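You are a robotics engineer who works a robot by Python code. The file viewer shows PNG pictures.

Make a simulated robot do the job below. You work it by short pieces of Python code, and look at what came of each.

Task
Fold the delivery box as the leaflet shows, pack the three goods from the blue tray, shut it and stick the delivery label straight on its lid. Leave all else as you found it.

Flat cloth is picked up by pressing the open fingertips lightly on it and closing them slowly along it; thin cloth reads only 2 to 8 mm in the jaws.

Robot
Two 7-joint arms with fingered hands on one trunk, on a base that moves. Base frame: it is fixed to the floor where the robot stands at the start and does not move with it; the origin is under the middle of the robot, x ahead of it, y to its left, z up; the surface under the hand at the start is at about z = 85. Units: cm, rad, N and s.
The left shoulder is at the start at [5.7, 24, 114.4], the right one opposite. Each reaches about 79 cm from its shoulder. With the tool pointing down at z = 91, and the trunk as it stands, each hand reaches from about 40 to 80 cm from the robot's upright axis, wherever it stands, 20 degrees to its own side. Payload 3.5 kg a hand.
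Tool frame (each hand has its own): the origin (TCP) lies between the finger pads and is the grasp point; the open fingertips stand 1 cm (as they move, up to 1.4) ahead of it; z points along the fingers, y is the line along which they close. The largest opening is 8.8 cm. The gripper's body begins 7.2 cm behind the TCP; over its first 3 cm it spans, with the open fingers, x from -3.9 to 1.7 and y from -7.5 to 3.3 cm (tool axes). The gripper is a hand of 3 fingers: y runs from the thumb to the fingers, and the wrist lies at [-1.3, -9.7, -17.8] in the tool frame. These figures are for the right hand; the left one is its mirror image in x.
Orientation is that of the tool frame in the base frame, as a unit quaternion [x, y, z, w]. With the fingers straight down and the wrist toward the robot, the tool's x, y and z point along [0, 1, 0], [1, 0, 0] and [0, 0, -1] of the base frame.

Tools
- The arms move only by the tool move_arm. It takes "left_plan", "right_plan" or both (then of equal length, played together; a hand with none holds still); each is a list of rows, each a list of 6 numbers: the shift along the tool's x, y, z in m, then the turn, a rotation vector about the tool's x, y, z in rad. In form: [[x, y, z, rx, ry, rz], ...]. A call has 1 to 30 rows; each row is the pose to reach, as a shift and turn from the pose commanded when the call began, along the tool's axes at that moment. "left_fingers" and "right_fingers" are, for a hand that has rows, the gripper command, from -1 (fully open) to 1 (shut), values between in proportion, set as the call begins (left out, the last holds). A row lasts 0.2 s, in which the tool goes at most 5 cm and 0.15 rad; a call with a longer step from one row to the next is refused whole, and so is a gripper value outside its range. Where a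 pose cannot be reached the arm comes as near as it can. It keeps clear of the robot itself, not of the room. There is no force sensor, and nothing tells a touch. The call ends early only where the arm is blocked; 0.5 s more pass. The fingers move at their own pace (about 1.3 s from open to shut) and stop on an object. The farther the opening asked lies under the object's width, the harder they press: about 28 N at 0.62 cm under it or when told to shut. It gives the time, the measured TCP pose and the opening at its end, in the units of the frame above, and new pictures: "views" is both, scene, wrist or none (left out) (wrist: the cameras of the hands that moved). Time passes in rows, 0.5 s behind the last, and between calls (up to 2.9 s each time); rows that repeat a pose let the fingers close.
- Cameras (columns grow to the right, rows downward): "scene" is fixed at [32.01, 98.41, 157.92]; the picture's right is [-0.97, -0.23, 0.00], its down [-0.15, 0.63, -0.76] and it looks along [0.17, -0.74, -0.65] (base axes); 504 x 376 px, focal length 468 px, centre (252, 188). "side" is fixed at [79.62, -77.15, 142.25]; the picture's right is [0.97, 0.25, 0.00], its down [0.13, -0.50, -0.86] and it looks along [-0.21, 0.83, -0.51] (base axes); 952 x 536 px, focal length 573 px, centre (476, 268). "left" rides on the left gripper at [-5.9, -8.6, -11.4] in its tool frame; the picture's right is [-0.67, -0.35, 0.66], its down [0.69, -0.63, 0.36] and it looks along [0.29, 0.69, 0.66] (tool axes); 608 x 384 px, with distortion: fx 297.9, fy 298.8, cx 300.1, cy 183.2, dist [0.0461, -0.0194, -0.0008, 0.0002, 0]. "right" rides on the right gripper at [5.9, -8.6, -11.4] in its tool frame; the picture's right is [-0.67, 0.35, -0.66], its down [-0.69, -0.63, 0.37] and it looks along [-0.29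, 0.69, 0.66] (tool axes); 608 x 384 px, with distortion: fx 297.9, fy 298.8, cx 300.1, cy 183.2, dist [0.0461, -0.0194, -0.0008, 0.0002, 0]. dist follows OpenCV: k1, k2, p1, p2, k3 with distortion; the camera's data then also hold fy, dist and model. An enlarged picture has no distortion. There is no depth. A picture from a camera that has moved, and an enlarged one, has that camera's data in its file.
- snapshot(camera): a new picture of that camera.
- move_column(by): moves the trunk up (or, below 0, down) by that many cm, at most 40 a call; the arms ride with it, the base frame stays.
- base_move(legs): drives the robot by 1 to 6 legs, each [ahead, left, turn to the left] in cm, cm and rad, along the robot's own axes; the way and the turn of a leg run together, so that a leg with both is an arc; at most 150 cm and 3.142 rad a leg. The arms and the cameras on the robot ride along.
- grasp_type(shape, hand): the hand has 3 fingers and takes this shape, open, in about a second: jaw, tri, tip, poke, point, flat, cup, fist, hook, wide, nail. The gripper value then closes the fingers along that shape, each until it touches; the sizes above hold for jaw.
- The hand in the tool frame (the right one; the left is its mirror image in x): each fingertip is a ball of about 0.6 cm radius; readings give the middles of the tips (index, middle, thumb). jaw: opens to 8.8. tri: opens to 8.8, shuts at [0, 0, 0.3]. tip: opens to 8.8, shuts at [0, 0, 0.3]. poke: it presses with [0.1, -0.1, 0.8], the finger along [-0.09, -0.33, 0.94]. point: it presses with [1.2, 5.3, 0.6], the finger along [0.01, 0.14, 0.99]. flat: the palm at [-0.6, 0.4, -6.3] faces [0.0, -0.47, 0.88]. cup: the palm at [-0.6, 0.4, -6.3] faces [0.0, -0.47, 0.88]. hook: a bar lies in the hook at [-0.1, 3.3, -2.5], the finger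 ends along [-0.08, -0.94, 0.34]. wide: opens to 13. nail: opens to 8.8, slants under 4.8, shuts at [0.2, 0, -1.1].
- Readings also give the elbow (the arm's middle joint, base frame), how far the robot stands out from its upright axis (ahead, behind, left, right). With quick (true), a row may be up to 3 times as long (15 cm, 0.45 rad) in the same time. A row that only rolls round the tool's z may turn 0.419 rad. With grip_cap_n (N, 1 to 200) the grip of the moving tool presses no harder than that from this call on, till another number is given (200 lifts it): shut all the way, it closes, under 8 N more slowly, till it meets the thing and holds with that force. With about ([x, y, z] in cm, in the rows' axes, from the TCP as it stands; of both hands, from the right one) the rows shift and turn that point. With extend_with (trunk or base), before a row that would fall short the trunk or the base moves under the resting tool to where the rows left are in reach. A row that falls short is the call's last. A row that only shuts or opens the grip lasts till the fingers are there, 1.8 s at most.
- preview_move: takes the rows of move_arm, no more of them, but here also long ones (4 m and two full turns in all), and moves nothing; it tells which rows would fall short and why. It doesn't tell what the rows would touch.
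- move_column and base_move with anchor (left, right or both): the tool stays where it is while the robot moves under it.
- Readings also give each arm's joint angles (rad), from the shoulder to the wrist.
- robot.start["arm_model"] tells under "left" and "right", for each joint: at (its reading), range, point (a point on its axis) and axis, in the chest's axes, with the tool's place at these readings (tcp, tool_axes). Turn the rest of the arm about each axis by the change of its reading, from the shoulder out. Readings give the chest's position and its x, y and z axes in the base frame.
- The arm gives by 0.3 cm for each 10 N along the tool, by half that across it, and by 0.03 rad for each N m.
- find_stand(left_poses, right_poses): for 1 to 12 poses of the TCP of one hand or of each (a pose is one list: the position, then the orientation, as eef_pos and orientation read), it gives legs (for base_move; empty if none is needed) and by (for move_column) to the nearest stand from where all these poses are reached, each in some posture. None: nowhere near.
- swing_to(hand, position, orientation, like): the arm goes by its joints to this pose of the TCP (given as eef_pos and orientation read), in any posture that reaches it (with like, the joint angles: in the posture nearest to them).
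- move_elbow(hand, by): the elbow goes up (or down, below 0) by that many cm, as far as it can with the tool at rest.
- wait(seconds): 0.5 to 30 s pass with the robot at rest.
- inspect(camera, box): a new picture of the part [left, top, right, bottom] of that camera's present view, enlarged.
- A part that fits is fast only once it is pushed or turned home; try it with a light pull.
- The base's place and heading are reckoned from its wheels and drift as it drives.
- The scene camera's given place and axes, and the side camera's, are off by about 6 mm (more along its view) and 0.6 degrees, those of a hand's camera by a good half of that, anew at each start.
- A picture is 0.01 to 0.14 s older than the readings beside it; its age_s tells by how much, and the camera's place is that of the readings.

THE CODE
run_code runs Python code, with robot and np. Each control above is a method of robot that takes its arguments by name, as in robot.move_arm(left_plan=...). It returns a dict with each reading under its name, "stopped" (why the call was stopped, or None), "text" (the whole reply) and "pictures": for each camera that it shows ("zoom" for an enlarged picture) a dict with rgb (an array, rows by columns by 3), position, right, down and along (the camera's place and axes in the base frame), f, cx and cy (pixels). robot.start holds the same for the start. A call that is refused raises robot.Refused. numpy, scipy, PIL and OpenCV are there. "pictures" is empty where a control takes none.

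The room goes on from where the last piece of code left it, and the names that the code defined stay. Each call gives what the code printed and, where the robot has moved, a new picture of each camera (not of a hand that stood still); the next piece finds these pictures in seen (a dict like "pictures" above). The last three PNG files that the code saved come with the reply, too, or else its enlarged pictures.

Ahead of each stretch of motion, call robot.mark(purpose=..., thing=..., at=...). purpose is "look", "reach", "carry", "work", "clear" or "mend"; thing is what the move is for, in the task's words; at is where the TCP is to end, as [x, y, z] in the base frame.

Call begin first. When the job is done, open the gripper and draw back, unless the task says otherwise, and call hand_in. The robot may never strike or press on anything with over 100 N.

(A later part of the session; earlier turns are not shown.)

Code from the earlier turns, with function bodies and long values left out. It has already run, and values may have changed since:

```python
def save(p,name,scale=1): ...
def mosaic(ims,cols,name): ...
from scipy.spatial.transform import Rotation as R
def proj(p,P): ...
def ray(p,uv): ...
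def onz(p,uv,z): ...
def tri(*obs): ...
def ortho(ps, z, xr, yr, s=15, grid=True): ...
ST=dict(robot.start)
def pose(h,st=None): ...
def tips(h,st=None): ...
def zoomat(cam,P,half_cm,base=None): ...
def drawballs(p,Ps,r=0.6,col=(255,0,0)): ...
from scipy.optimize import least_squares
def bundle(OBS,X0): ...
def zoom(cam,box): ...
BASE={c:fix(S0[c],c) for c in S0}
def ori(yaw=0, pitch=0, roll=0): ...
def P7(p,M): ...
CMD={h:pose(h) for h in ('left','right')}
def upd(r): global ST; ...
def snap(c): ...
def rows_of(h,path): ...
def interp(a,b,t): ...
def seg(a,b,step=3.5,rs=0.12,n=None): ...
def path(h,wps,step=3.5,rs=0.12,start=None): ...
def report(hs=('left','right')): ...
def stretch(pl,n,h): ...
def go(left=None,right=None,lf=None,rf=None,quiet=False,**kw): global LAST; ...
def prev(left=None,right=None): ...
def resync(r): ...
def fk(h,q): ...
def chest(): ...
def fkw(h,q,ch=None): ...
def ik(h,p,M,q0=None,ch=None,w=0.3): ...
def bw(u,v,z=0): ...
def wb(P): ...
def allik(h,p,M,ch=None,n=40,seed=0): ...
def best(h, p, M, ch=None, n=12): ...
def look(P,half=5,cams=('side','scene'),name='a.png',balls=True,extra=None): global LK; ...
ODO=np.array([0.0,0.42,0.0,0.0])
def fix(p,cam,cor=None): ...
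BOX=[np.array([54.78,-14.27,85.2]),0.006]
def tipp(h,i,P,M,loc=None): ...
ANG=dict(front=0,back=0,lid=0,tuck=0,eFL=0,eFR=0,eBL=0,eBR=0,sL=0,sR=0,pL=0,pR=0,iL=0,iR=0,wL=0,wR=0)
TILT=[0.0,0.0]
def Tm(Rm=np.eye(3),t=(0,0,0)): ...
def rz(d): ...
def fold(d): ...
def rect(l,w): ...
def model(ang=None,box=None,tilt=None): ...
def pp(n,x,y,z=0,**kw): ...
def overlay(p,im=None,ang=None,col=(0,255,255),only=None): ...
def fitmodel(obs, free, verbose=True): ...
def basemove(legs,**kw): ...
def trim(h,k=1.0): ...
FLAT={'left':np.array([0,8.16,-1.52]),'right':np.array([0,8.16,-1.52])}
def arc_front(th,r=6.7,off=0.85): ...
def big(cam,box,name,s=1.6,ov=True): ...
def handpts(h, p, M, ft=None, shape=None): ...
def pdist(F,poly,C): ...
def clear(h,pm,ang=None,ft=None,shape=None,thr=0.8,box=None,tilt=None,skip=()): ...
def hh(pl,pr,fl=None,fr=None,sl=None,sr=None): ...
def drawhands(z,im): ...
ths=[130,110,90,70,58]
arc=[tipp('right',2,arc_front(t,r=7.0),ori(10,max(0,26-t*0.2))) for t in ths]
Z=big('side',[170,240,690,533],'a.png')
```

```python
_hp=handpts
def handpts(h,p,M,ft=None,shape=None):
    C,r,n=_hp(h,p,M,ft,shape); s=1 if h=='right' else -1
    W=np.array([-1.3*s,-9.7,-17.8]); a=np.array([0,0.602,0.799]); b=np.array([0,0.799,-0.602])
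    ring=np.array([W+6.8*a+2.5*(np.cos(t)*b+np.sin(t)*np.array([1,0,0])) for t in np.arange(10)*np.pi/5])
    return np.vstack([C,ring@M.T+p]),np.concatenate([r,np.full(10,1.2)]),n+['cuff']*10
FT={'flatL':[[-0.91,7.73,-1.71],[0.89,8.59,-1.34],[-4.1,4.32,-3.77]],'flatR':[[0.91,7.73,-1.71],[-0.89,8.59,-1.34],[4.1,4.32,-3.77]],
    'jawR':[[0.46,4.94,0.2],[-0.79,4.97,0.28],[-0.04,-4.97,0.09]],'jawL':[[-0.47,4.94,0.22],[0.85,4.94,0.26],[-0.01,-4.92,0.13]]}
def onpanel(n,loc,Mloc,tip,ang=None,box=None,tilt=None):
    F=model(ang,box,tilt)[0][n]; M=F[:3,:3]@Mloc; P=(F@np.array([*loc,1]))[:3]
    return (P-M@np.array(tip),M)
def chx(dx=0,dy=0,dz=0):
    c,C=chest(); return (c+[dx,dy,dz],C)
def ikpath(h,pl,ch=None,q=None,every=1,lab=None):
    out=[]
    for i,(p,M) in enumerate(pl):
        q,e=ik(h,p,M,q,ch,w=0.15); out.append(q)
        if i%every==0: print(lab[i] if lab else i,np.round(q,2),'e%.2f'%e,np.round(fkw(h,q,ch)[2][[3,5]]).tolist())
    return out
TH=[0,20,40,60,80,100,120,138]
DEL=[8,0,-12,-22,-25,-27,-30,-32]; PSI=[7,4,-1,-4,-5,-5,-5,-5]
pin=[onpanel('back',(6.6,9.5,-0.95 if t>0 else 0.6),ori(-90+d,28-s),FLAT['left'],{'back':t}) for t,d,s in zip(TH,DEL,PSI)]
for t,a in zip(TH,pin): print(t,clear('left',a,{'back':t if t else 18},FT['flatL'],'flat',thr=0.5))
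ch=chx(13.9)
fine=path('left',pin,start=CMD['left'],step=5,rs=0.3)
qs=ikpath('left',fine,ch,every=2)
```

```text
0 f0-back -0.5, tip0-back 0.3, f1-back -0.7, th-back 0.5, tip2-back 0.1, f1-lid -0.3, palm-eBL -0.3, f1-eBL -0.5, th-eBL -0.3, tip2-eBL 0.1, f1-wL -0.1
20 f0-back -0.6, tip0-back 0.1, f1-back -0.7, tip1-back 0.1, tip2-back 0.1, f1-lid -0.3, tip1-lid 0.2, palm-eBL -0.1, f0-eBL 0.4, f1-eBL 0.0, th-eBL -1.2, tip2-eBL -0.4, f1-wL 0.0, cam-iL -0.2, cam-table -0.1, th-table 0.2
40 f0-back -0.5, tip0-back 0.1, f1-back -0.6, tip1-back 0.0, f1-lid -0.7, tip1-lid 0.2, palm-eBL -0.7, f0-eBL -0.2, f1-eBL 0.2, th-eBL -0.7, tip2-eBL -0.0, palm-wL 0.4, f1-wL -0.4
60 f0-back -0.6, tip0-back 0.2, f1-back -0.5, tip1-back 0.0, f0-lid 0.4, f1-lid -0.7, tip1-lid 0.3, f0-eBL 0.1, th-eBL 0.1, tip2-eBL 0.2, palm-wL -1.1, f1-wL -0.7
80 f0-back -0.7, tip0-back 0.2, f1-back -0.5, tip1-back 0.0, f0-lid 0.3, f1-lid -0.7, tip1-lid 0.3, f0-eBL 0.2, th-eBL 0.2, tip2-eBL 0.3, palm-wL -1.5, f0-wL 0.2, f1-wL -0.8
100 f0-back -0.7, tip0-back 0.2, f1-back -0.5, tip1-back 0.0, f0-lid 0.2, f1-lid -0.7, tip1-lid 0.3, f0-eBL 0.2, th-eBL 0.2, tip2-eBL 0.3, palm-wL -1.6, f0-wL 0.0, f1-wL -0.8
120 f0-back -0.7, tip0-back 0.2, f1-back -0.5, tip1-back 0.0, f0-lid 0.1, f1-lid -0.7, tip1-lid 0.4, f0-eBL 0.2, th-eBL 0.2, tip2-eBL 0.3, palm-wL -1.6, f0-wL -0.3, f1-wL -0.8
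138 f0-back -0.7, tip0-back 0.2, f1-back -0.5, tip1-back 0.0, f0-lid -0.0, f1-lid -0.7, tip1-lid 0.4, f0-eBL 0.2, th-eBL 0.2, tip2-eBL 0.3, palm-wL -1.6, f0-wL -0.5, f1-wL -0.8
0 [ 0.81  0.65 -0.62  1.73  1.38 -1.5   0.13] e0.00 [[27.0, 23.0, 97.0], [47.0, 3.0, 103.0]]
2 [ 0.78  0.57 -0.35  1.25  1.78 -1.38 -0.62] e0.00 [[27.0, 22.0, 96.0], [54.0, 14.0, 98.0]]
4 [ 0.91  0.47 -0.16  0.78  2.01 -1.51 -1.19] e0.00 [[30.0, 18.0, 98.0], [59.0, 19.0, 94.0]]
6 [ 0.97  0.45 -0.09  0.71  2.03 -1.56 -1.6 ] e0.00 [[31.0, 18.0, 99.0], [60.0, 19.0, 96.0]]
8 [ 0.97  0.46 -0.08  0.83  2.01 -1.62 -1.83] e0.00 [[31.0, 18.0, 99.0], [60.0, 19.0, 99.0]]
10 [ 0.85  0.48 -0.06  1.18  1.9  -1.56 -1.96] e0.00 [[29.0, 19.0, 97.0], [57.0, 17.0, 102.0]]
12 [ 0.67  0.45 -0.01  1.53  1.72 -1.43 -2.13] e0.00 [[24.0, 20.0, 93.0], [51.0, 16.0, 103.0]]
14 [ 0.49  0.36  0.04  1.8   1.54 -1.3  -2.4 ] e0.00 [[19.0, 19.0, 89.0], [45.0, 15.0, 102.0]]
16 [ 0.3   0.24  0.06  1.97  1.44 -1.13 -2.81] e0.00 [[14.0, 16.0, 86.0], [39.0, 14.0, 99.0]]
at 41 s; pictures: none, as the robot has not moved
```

```python
def bori(yaw=0,pitch=0,roll=0): return ori(yaw+np.degrees(BOX[1]),pitch,roll)
for (u,v,yaw,pitch) in [(-2,-2,90,16),(-2,-5,90,16),(-1.5,-5,85,18),(-1,-6,85,18),(-2,-2,85,18),(-2,2,90,18)]:
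    a=tipp('right',0,bw(u,v,0.6),bori(yaw,pitch,-3),FLAT['right'])
    print((u,v,yaw,pitch))
    for t in (120,130,138): print('   ',t,clear('right',a,{'back':t},FT['flatR'],'flat',thr=0.6,skip=['base']))
    print('   ',ik('right',*a,[0.7,0.6,-0.4,1.3,1.8,-1.4,-0.6],chx(13.9)))
for dx in (12,13.9):
  for pit in (20,12):
    for dz in (0,8):
        g=pp('front',6.0,3,-0.12)+[0,0,dz]; M=bori(0,pit-dz)
        q,e=ik('right',g,M,[1.0,0.8,-1,2.3,1,-1.9,1.8],chx(dx)); print(dx,pit,dz,np.round(q,2),round(e,2),fkw('right',q,chx(dx))[2][[3,5]].round().tolist())
```

```text
(-2, -2, 90, 16)
    120 cam-eFR 0.2, wrist-wR 0.3
    130 cam-eFR 0.2, wrist-wR -1.3, cuff-wR -1.1
    138 cam-eFR 0.2, wrist-wR -1.4, cuff-wR -2.5, palm-wR -0.2
    (array([ 0.727,  0.546, -0.447,  1.414,  2.059, -1.61 , -0.78 ]), np.float64(0.0025861410234730344))
(-2, -5, 90, 16)
    120 
    130 
    138 cuff-wR -0.1
    (array([ 0.716,  0.589, -0.414,  1.386,  2.119, -1.658, -0.816]), np.float64(0.0033398973448193056))
(-1.5, -5, 85, 18)
    120 
    130 
    138 cuff-wR 0.2
    (array([ 0.66 ,  0.587, -0.384,  1.435,  2.069, -1.573, -0.8  ]), np.float64(0.0024951649929581053))
(-1, -6, 85, 18)
    120 
    130 
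    138 
    (array([ 0.672,  0.592, -0.371,  1.398,  2.091, -1.596, -0.819]), np.float64(0.0029245320283377454))
(-2, -2, 85, 18)
    120 cam-eFR -1.7, stalk-eFR -0.3
    130 cam-eFR -1.7, stalk-eFR -0.3, wrist-wR -0.3, cuff-wR 0.2
    138 cam-eFR -1.7, stalk-eFR -0.3, wrist-wR -1.3, cuff-wR -1.5
    (array([ 0.658,  0.553, -0.42 ,  1.489,  2.003, -1.52 , -0.755]), np.float64(0.0016649115033956668))
(-2, 2, 90, 18)
    120 cam-eFR -0.0, wrist-wR -0.9, cuff-wR 0.6
    130 cuff-lid 0.0, cam-eFR -0.0, wrist-wR -3.2, cuff-wR -1.6
    138 cuff-lid -0.7, palm-lid 0.4, cam-eFR -0.0, wrist-wR -4.1, cuff-wR -3.4, palm-wR 0.2, stalk-wR 0.3
    (array([ 0.734,  0.47 , -0.472,  1.412,  1.999, -1.552, -0.772]), np.float64(0.0020601932862608667))
12 20 0 [ 0.86  0.6  -1.09  2.37  0.72 -2.18  2.05] 0.01 [[26.0, -50.0, 96.0], [24.0, -22.0, 104.0]]
12 20 8 [ 1.32  0.73 -1.09  2.41  1.43 -2.32  2.41] 0.02 [[33.0, -50.0, 109.0], [26.0, -22.0, 114.0]]
12 12 0 [ 0.92  0.6  -1.03  2.34  0.98 -2.24  2.09] 0.01 [[27.0, -49.0, 98.0], [26.0, -22.0, 106.0]]
12 12 8 [ 1.42  0.77 -1.11  2.34  1.57 -2.18  2.34] 0.01 [[33.0, -50.0, 112.0], [29.0, -22.0, 116.0]]
13.9 20 0 [ 0.81  0.57 -1.09  2.42  0.72 -2.27  2.07] 0.01 [[26.0, -49.0, 95.0], [24.0, -22.0, 104.0]]
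13.9 20 8 [ 1.4   0.74 -1.17  2.47  1.49 -2.35  2.54] 0.02 [[35.0, -49.0, 111.0], [26.0, -22.0, 114.0]]
13.9 12 0 [ 0.87  0.56 -1.03  2.39  1.   -2.35  2.14] 0.01 [[28.0, -49.0, 96.0], [26.0, -22.0, 106.0]]
13.9 12 8 [ 1.47  0.78 -1.16  2.4   1.6  -2.19  2.44] 0.01 [[35.0, -50.0, 114.0], [29.0, -22.0, 116.0]]
at 41 s; pictures: none, as the robot has not moved
```

```python
robot.mark(purpose="reach",thing="front wall and back ear of the delivery box",at=list(map(float,pp('front',10.5,3,-0.12))))
pl=path('left',[(CMD['left'][0]+[0,0.5,3],None),([42,12,95],bori(-80,5))])
g=pp('front',11.0,3,-0.12)
pr=path('right',[(CMD['right'][0]+[0.3,0,3.0],None),(g+[-13.9+14.0,0,3.5],bori(0,14))],step=2)
prev(left=pl,right=pr)
for a in pl[::2]: print(clear('left',a))
for a in pr[::2]: print(clear('right',a))
```

```text
every row is in reach
left fingertips at the last pose, as now bent (base frame): [[43.3, 4.2, 97.7], [45.3, 4.0, 97.4], [39.9, 6.9, 99.3]]
right fingertips at the last pose, as now bent (base frame): [[40.0, -18.8, 100.9], [36.4, -20.0, 102.8], [34.5, -19.6, 99.4]]
at 41 s; pictures: scene, side
```

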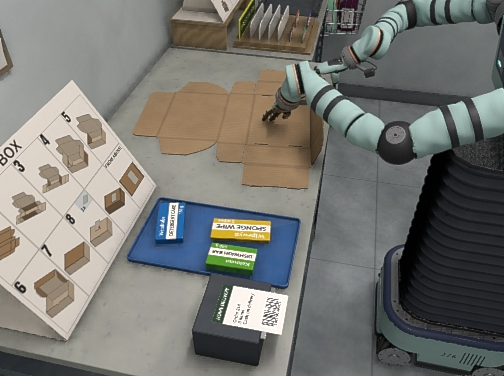

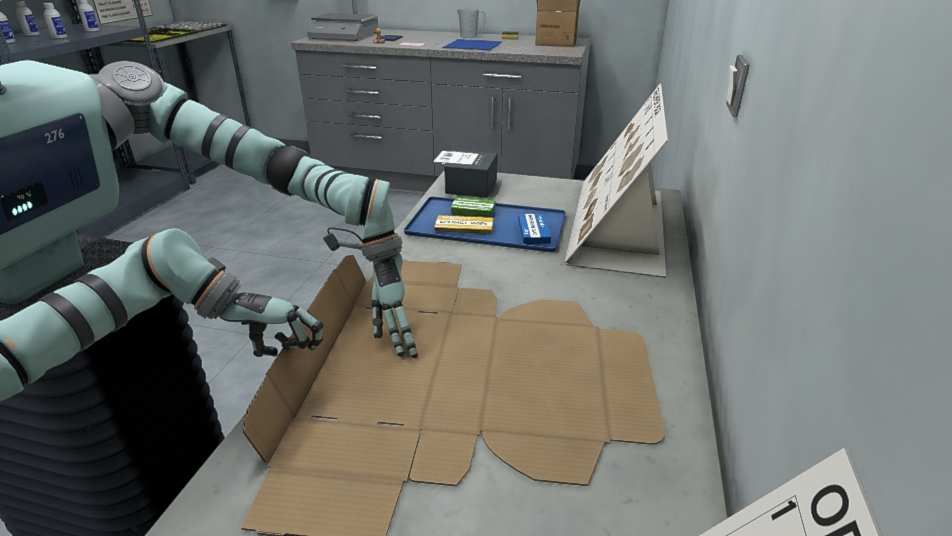

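```python
pl=path('left',[(CMD['left'][0]+[0,0.5,3],None),([44,14,93],bori(-85,5))])
g=pp('front',10.5,3,-0.12)
pr=path('right',[(CMD['right'][0]+[0.3,0,3.0],None),(g+[1.0,0,0.5],bori(0,12))],step=1.5)
go(left=pl,right=pr)
r=basemove([[13.9,0,0]],anchor='right')
r=robot.grasp_type(shape="jaw",hand="right"); upd(r); trim('left');trim('right'); report()
Z=big('side',[170,200,690,493],'a.png')
Zc=big('scene',[130,40,380,227],'c.png',2.2)
```

```text
left at [43.77 14.22 93.14] err [-0.23  0.22  0.14] rot [-0.002  0.007 -0.001] w 0.01 q [0.944, 0.862, -0.309, 1.178, 2.213, -1.854, -0.506] elb [14.21, 28.1, 103.77]
   tips [[44.52, 6.26, 95.91], [46.59, 5.84, 95.59], [41.44, 9.22, 97.53]]
right at [ 38.55 -19.09  95.69] err [-0.12  0.16  0.14] rot [-0.    -0.004  0.004] w 4.62 q [1.232, 0.721, -1.023, 2.025, 1.073, -1.82, 1.85] elb [19.54, -50.09, 106.83]
   tips [[41.11, -18.71, 97.34], [37.57, -19.88, 99.44], [35.45, -19.59, 96.22]]
None [ -0.55  -14.35   -0.005]
left at [57.43 14.13 93.04] err [0.04 0.38 0.04] rot [-0.002  0.009  0.   ] w 0.01 q [0.944, 0.862, -0.309, 1.178, 2.213, -1.854, -0.506] elb [27.75, 27.77, 103.74]
   tips [[58.18, 6.17, 95.81], [60.25, 5.76, 95.49], [55.11, 9.14, 97.43]]
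right at [ 38.4  -18.99  95.59] err [-0.27  0.26  0.04] rot [ 0.001 -0.002  0.005] w 4.62 q [1.208, 0.686, -1.133, 2.482, 1.379, -2.45, 2.503] elb [33.25, -49.36, 105.47]
   tips [[40.96, -18.61, 97.24], [37.43, -19.79, 99.34], [35.3, -19.49, 96.12]]
left at [57.19 14.14 93.07] err [0. 0. 0.] rot [-0. -0. -0.] w 0.01 q [0.944, 0.86, -0.311, 1.176, 2.211, -1.854, -0.506] elb [27.75, 27.77, 103.74]
   tips [[57.94, 6.18, 95.84], [60.01, 5.76, 95.52], [54.86, 9.14, 97.46]]
right at [ 38.4  -19.15  95.65] err [0. 0. 0.] rot [-0. -0. -0.] w 8.53 q [1.206, 0.686, -1.131, 2.482, 1.379, -2.447, 2.499] elb [33.22, -49.67, 105.48]
   tips [[43.02, -18.09, 96.4], [43.07, -19.47, 96.29], [33.61, -19.68, 94.39]]
at 48 s; pictures: scene, right, left, side, a.png, c.png
```

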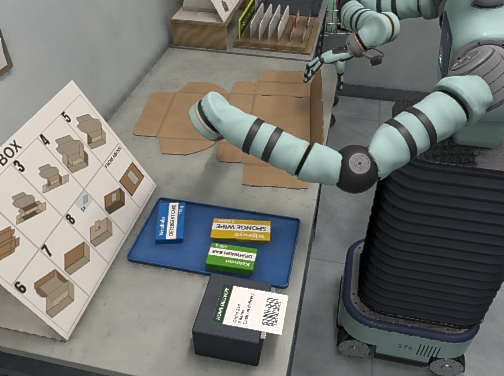

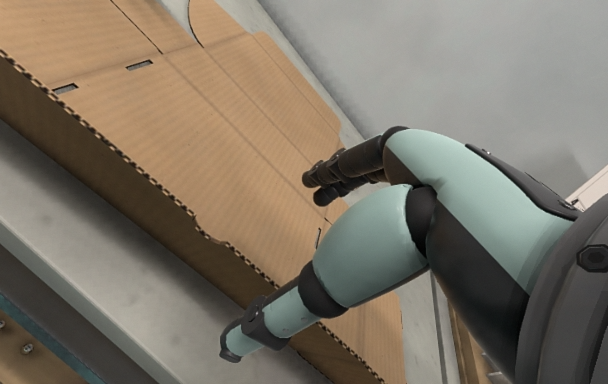

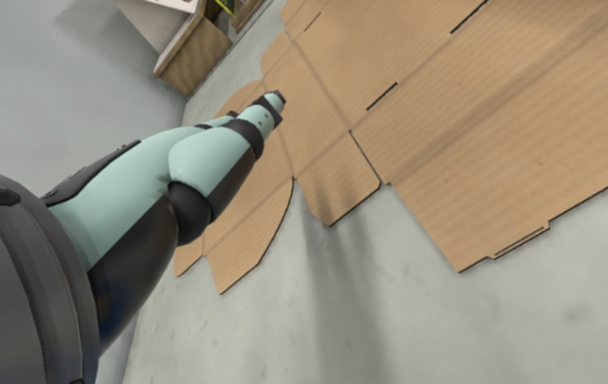

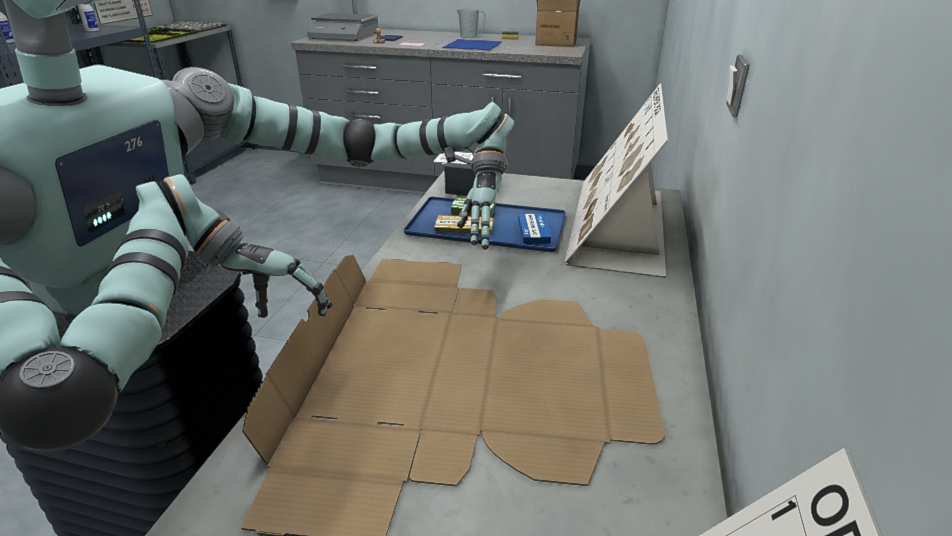

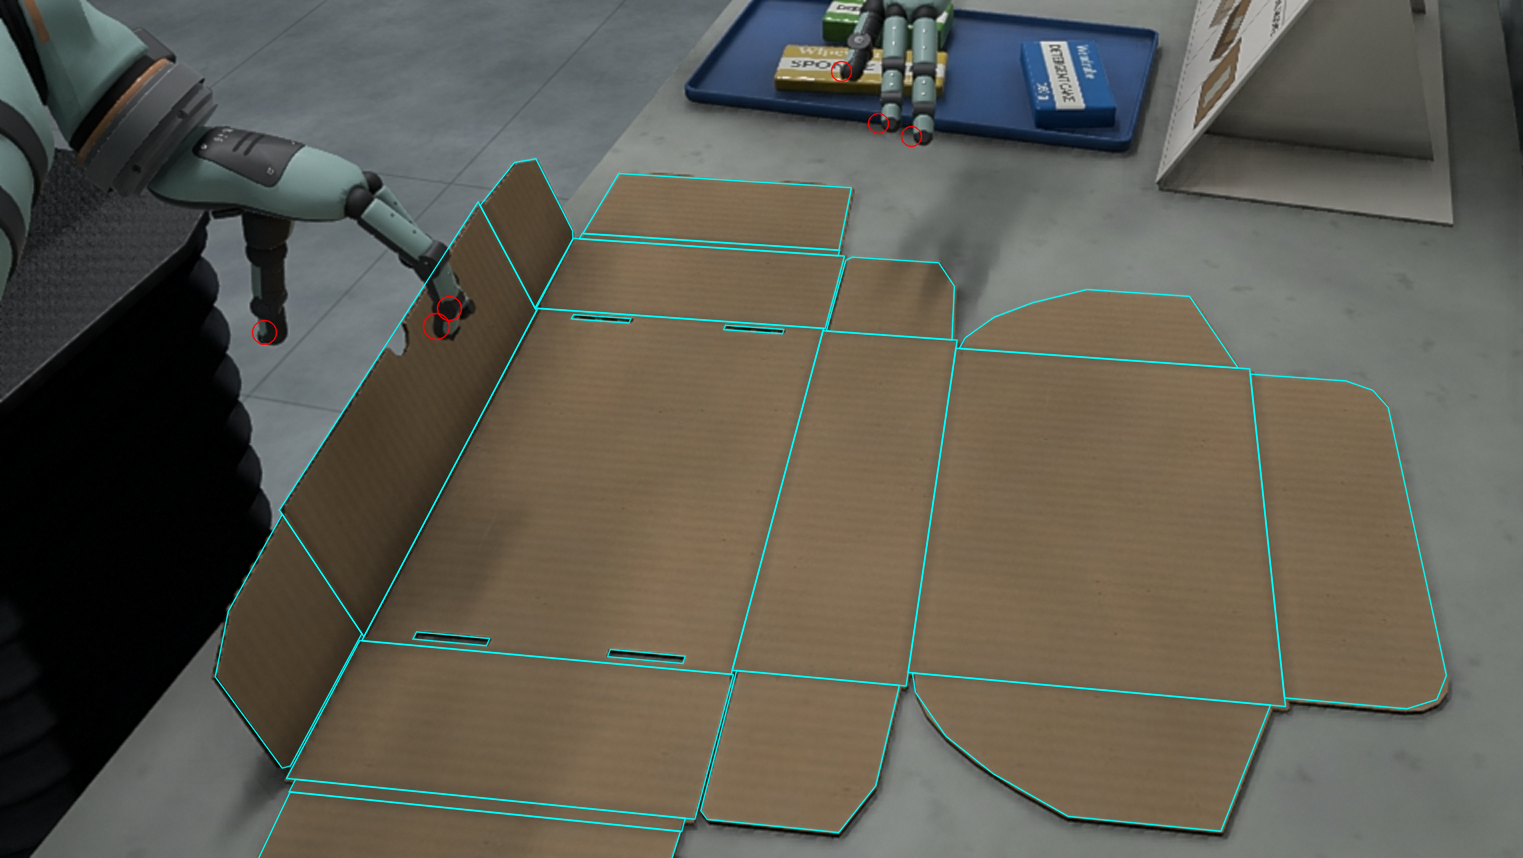

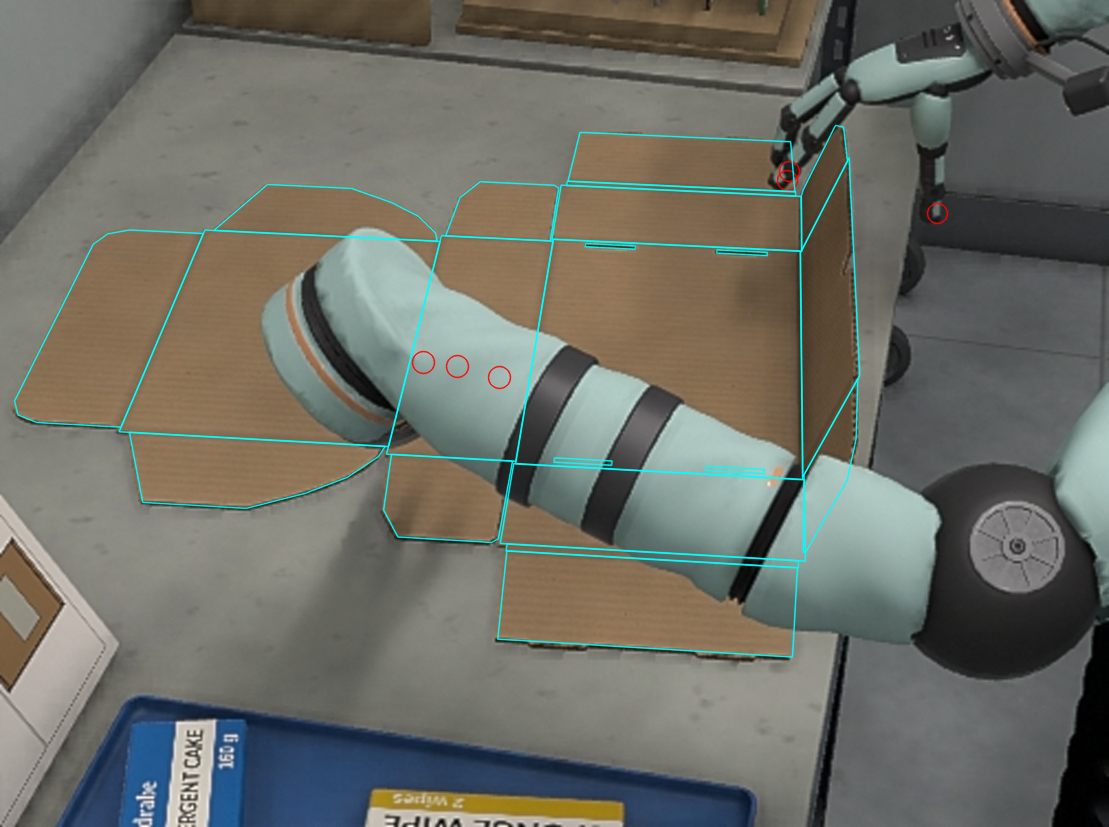

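```python
def odofit(obs,apply=True):
    c=np.array([55,-15,85.])
    def f(v):
        Rz=R.from_euler('z',v[2]).as_matrix(); res=[]
        for p,uv,h,i in obs:
            P=Rz.T@(tips(h)[i]-c-[v[0],v[1],0])+c; d=(P-p['position'])@p['along']
            res+=list((proj(p,P[None])[0]-uv)*d/p['f'])
        return np.array(res+[v[2]*12])
    s=least_squares(f,[0,0,0]); print('odo change',np.round(s.x,3),'res',np.round(s.fun,2))
    if apply:
        Rz=R.from_euler('z',s.x[2]).as_matrix()
        ODO[:3]=Rz@ODO[:3]+[s.x[0],s.x[1],0]; ODO[3]+=s.x[2]
        BOX[0]=Rz@(BOX[0]-c)+c+[s.x[0],s.x[1],0]; BOX[1]+=s.x[2]
        snap('side');snap('scene'); print('ODO',ODO,BOX)
odofit([(Z,(271,329),'right',2),(Z,(445,326),'right',1),(Z,(890,123),'left',0),(Z,(923,134),'left',1),(Zc,(932,211),'right',2),(Zc,(779,180),'right',0)])
OBST={'tray':([37.3,25.2,84],[71.5,46,86.6]),'yellow':([42.8,29,84],[56.5,37.5,87.6]),'blue':([60.5,28,84],[70,40,88.3]),'green':([44.5,38,84],[55,44.5,88.5]),'leaflet':([72,20.5,84],[95,66,120]),'printer':([39.5,49,84],[52,62,94])}
def obst(h,pm,ft=None,shape=None,thr=0.8):
    C,r,n=handpts(h,pm[0],pm[1],ft,shape); out=[]
    for k,(lo,hi) in OBST.items():
        d=np.linalg.norm(np.maximum(0,np.maximum(np.array(lo)+ODO[:3]-C,C-np.array(hi)-ODO[:3])),axis=1)-r
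        if d.min()<thr: out.append('%s-%s %.1f'%(n[d.argmin()],k,d.min()))
    return ' '.join(out)
def lifted(deg):
    a=np.radians(deg); return [bw(40.7-40.7*np.cos(a),0,40.7*np.sin(a)-0.5*(deg>0)),BOX[1]],[-deg,0]
bx,tl=lifted(9.5)
sh=[tipp('left',0,bw(u,v,z),bori(yaw,pit,roll),FLAT['left']) for u,v,z,yaw,pit,roll in [(16,24.5,1.3,-90,4,4),(16,21,0.9,-90,8,4),(15.8,17,0.7,-90,13,4),(15.6,13,0.6,-90,18,4),(15.4,9.5,0.6,-90,20,4)]]
for a in sh: print(clear('left',a,box=bx,tilt=tl,thr=0.5),'|',obst('left',a))
print(clear('left',sh[0]))
gM=bori(0,16); g=pp('front',6.0,3.2,-0.12)
gl=pp('front',6.0,3.2,-0.12,box=bx,tilt=tl)+[0,0,0.5]; print(g,gl)
prev(left=path('left',[(sh[0][0]+[0,0,4],sh[0][1])]+sh),right=path('right',[(g,gM),(gl,bori(0,16-9.5))]))
```

```text
odo change [-0.431 -0.075  0.006] res [ 0.18  0.11  0.05 -0.01 -0.11  0.08 -0.13  0.17 -0.09  0.21  0.09  0.03  0.08]
ODO [-0.034  0.478  0.     0.006] [array([ 49.011, -14.747,  85.2  ]), np.float64(0.13987805255330793)]
 | 
f0-eBL 0.5 | 
f0-eBL -0.5, f1-eBL 0.1 | 
palm-eBL -1.4, f0-eBL -0.8, f1-eBL -0.5, th-eBL 0.5 | 
f0-back -0.8, f1-back -0.1, f1-lid 0.1, palm-eBL -1.5, f0-eBL -0.7, f1-eBL -0.8, th-eBL -0.2, f1-wL 0.2, cam-iL -1.2, stalk-iL 0.2 | 

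[ 38.786 -19.418  90.812] [ 40.403 -19.191  99.231]
every row is in reach
left fingertips at the last pose, as now bent (base frame): [[62.0, -3.2, 86.3], [64.0, -3.8, 86.3], [59.1, 0.3, 86.7]]
right fingertips at the last pose, as now bent (base frame): [[45.1, -18.2, 99.5], [45.1, -19.5, 99.4], [35.6, -19.8, 98.5]]
at 48 s; pictures: scene, side
```

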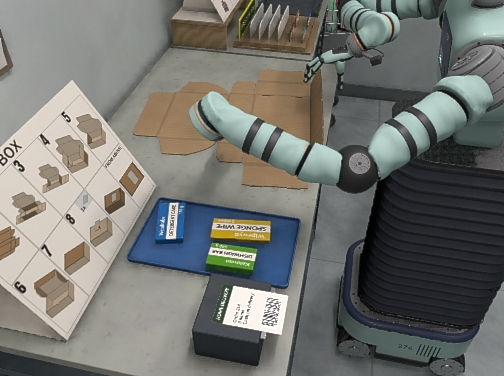

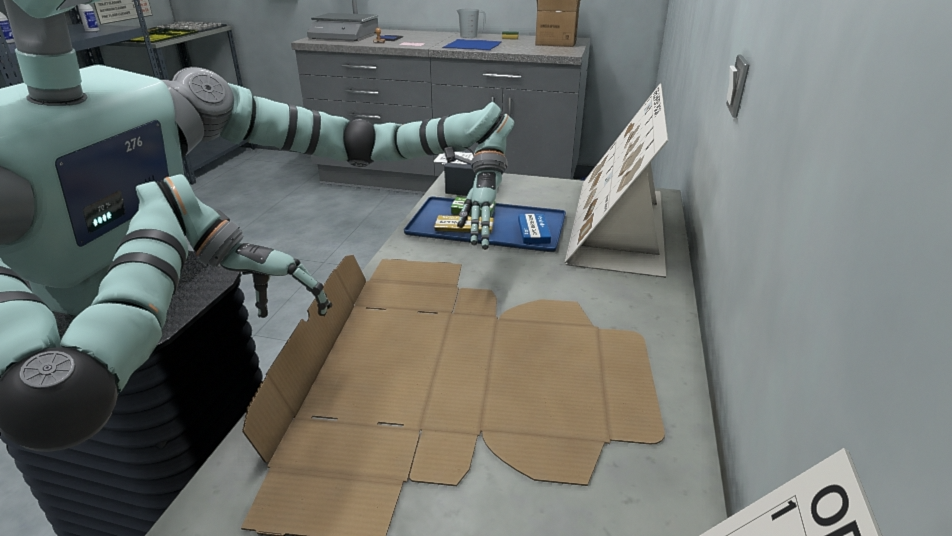

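```python
robot.mark(purpose="reach",thing="front wall of the delivery box",at=list(map(float,g)))
pl=path('left',[(sh[0][0]+[0,0,5],sh[0][1]),sh[0]+(2.0,)])
pr=seg(CMD['right'],(g,gM),n=4)
go(left=pl,right=pr,rf=0.3)
go(right=[CMD['right']],rf=1,grip_cap_n=25)
print(ST['right_fingertips'])
look(pose('right')[0],5,cams=('side','right'),name='b.png')
```

```text
left at [60.72 19.57 84.33] err [ 0.26 -0.15 -0.09] rot [-0.003  0.    -0.001] w 0.01 q [1.058, 0.721, -0.276, 0.597, 2.072, -1.848, -1.063] elb [31.35, 23.57, 104.44]
   tips [[60.62, 11.51, 86.9], [62.67, 10.93, 86.72], [57.68, 14.67, 88.38]]
right at [ 38.86 -19.31  90.77] err [ 0.07  0.11 -0.04] rot [-0.001  0.002 -0.   ] w 3.1 q [1.084, 0.693, -1.267, 2.44, 0.983, -2.272, 2.367] elb [30.82, -50.56, 102.0]
   tips [[40.88, -18.53, 91.13], [41.01, -19.83, 91.01], [36.78, -19.6, 89.97]]
right at [ 38.87 -19.29  90.77] err [ 0.08  0.13 -0.04] rot [-0.001  0.002 -0.   ] w 0.0 q [1.084, 0.693, -1.267, 2.44, 0.981, -2.272, 2.365] elb [31.11, -50.65, 102.29]
   tips [[39.16, -18.66, 90.46], [39.39, -20.04, 90.61], [38.18, -19.37, 90.34]]
[[0.58, 0.28, 0.4], [-0.81, 0.35, 0.27], [0.02, -0.78, 0.22]]
at 52 s; pictures: scene, right, left, side, b.png
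```

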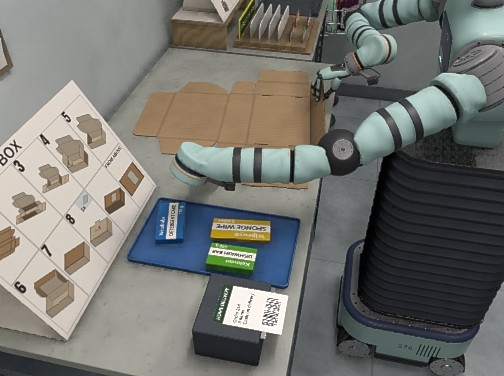

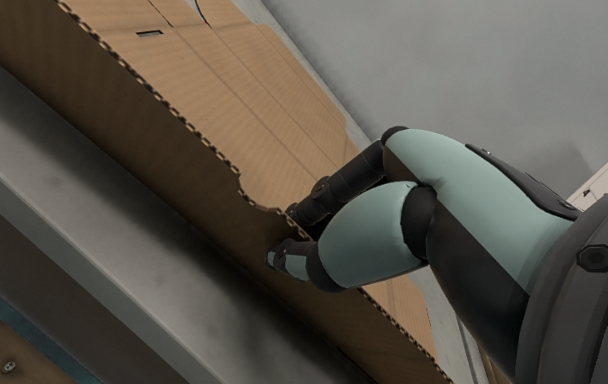

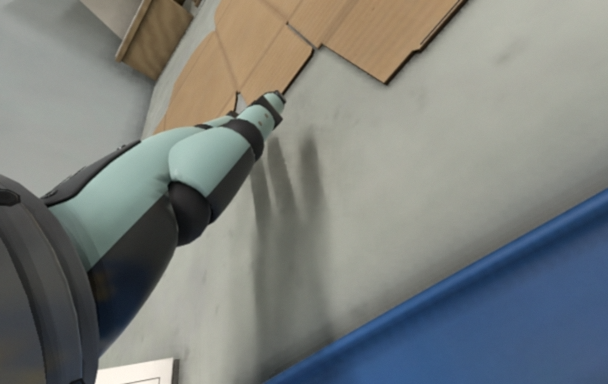

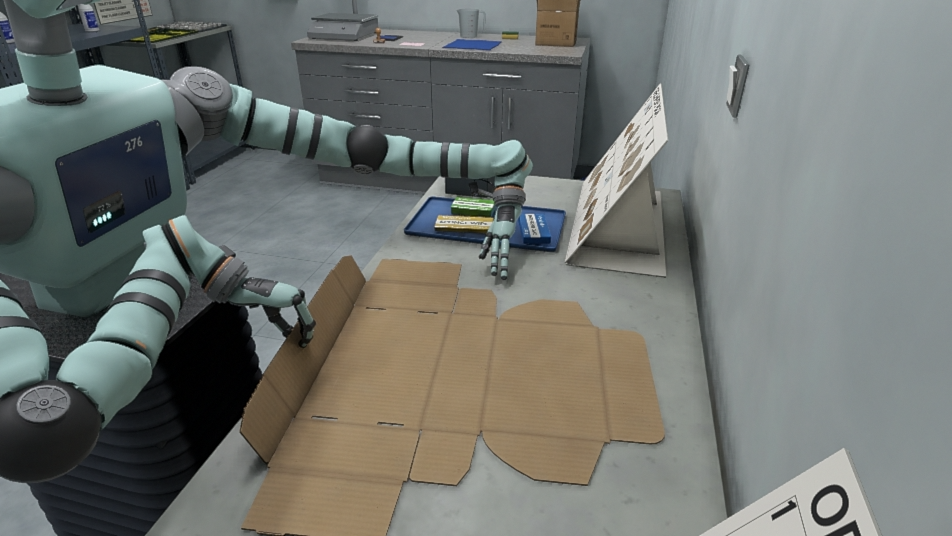

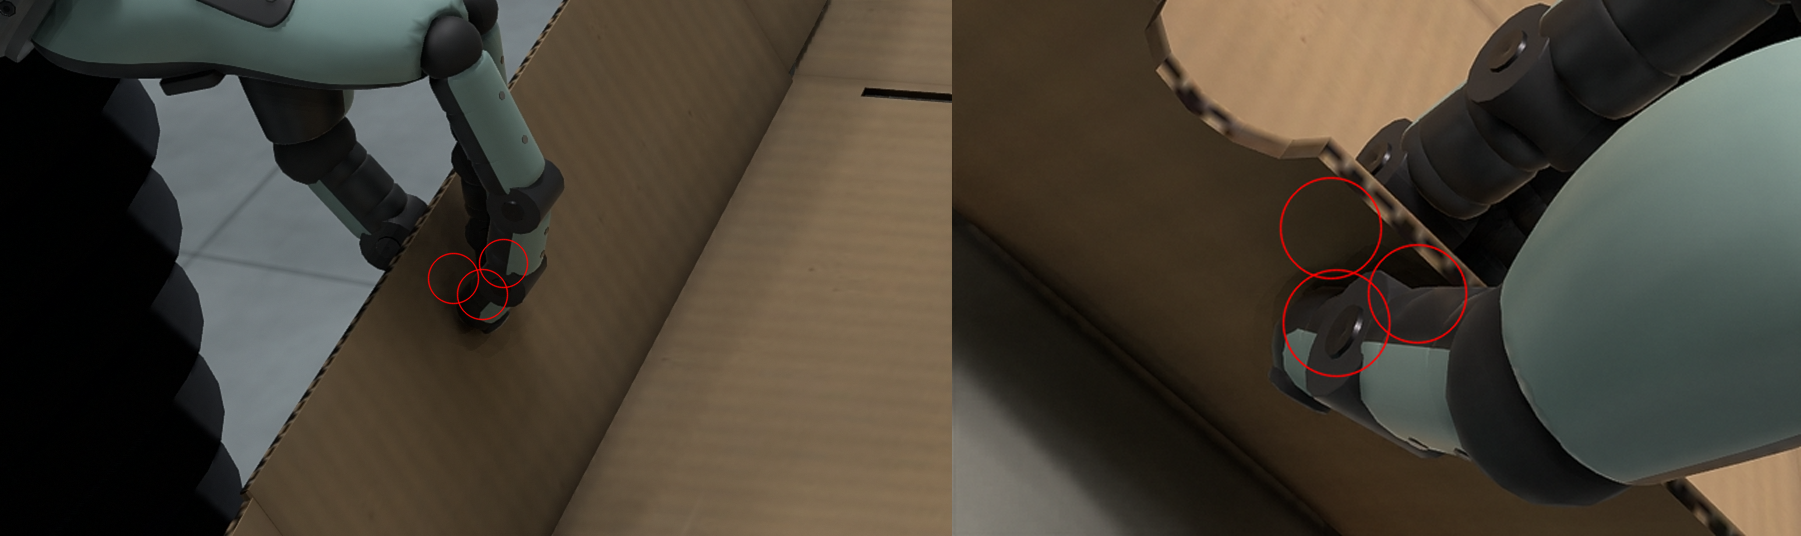

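```python
bx,tl=lifted(10.5)
gl=pp('front',6.0,3.2,-0.12,box=bx,tilt=tl)+[0,0,0.5]
robot.mark(purpose="work",thing="delivery box blank, tilted up",at=list(map(float,gl)))
go(right=path('right',[(gl,bori(0,16-10.5))],step=1.8))
BOXF=[BOX[0].copy(),BOX[1]]
BOX[0]=bx[0]; TILT[:]=tl
Z=big('side',[170,200,690,493],'a.png')
snap('left'); save(overlay(BASE['left']),'b.png',1.5)
```

```text
right at [ 40.63 -19.1  100.1 ] err [-0.02  0.06  0.  ] rot [ 0.005 -0.     0.001] w 0.0 q [1.349, 0.742, -0.986, 2.374, 1.639, -2.337, 2.379] elb [34.41, -49.56, 110.2]
   tips [[40.8, -18.62, 99.8], [40.99, -20.19, 99.89], [39.99, -19.17, 99.93]]
at 54 s; pictures: scene, right, side, a.png, b.png
```

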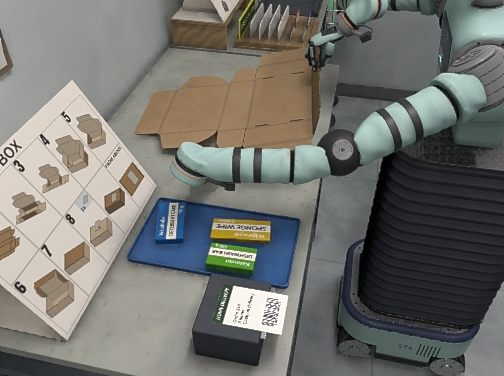

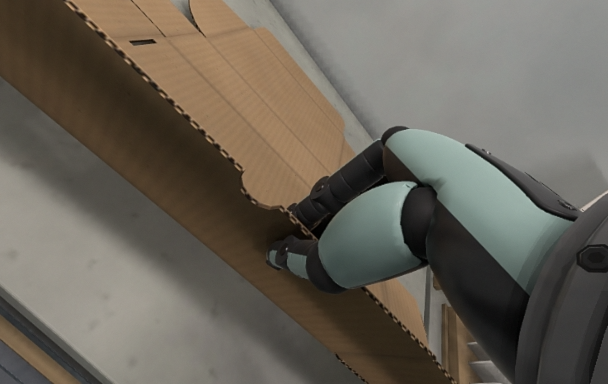

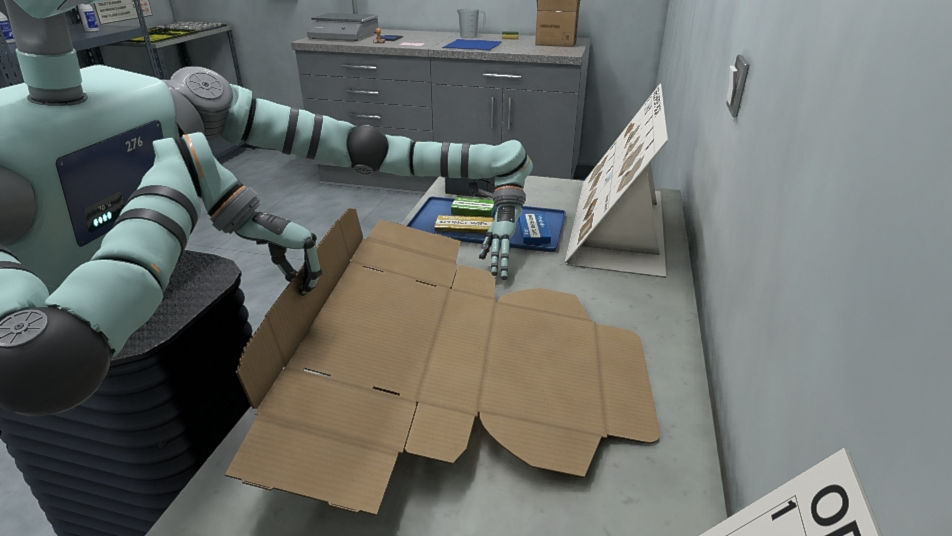

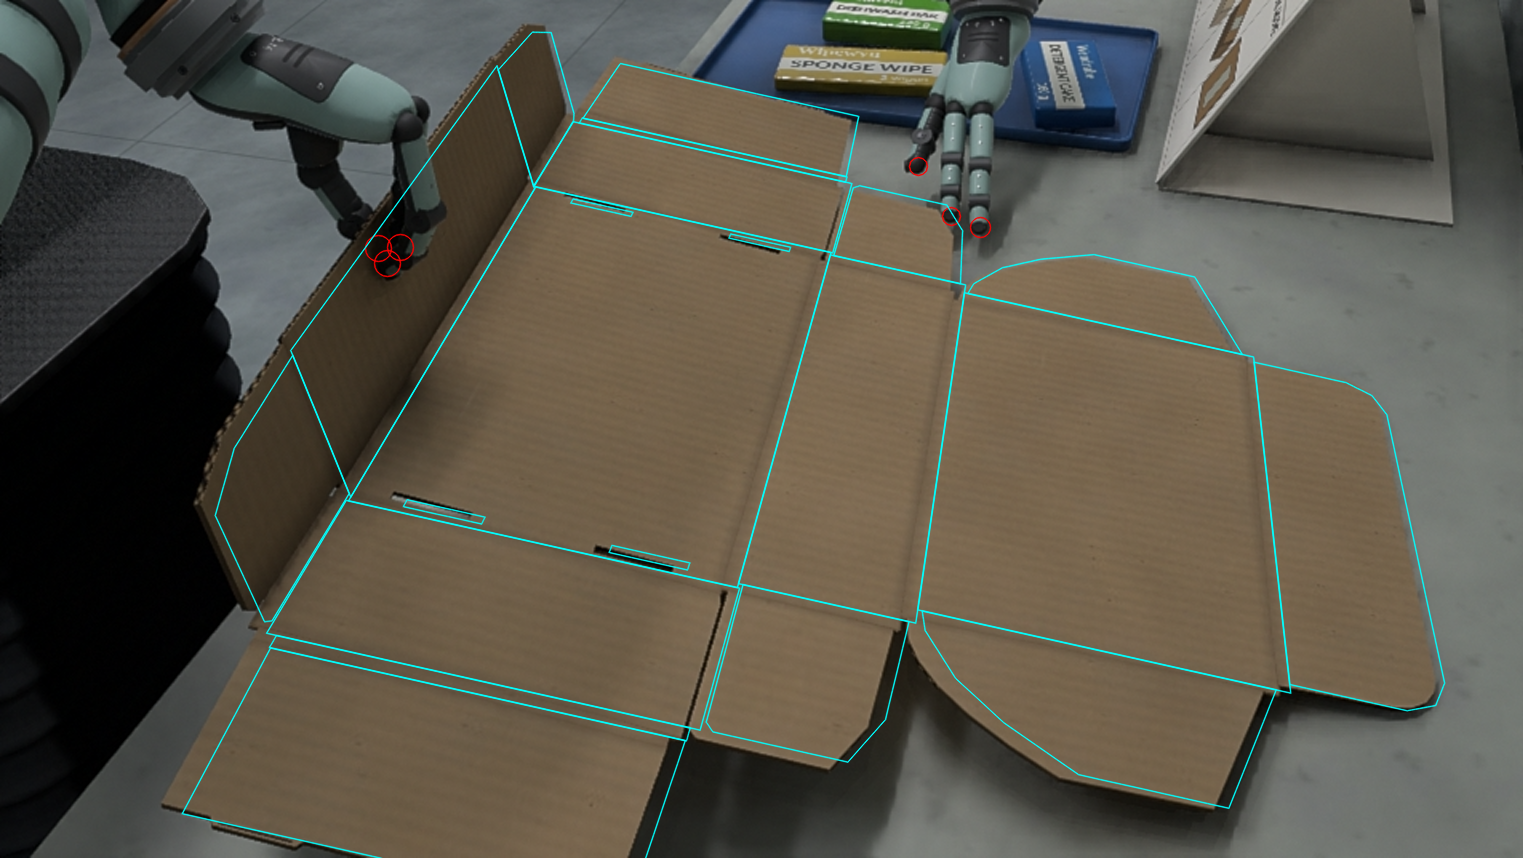

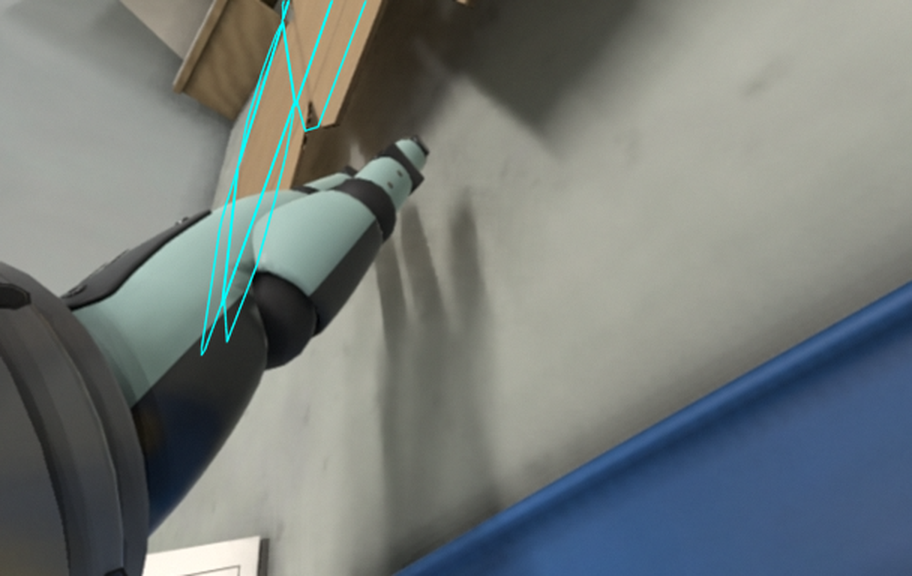

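```python
BOXL=[BOX[0].copy(),BOX[1]]; BOX[0]=BOXF[0].copy(); TILT[:]=[0,0]
sh=[tipp('left',0,bw(u,v,z),bori(yaw,pit,roll),FLAT['left']) for u,v,z,yaw,pit,roll in [(15.6,21,0.6,-90,8,4),(15.4,17,0.5,-92,14,4),(15.2,13,0.5,-94,18,4),(15.0,9.5,0.5,-95,20,4)]]
for a in sh: print(clear('left',a,box=BOXL,tilt=tl,thr=0.5),'|',obst('left',a))
pl=path('left',sh,step=2)
prev(left=pl)
robot.mark(purpose="reach",thing="back wall of the delivery box",at=list(map(float,sh[-1][0])))
if go(left=pl):
    robot.mark(purpose="work",thing="delivery box blank, set down on the left hand",at=list(map(float,g)))
    go(right=path('right',[(g+[1.2,0,1.2],bori(0,8))],step=1.8))
Z=big('side',[170,200,690,493],'a.png')
Zc=big('scene',[130,40,380,227],'c.png',2.2)
```

```text
| 
f0-eBL -0.6, f1-eBL 0.4 | 
palm-eBL -1.2, f0-eBL -0.3, f1-eBL -0.2 | 
f0-back -0.2, f1-back 0.3, palm-eBL -1.6, f0-eBL -0.1, f1-eBL -0.3, th-eBL 0.2, cam-iL 0.2 | 
left hand would fall short: row 9, 10 (row 9: the arm is stretched; short by 0.9 cm and 0.017 rad; the last pose is in reach with the trunk moved by -10.0 cm; with extend_with the robot looks for a place from which the rows are in reach)
left fingertips at the last pose, as now bent (base frame): [[61.6, -3.1, 86.2], [63.6, -3.9, 86.2], [59.0, 0.6, 86.6]]
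left at [62.3   5.52 81.59] err [-0.16  1.61  0.1 ] rot [0.013 0.005 0.014] w 0.01 q [1.197, 0.454, -0.244, 0.255, 2.133, -1.745, -1.318] elb [34.52, 15.14, 104.87]
   tips [[61.43, -1.56, 86.14], [63.42, -2.34, 86.18], [58.77, 2.12, 86.65]]
right at [ 39.87 -19.56  91.95] err [-0.12 -0.14 -0.06] rot [-0.001 -0.002 -0.002] w 0.0 q [1.114, 0.696, -1.129, 2.382, 1.213, -2.246, 2.286] elb [31.64, -50.44, 103.48]
   tips [[40.06, -19.08, 91.66], [40.29, -20.39, 91.6], [39.24, -19.63, 91.75]]
at 57 s; pictures: scene, right, left, side, a.png, c.png
```

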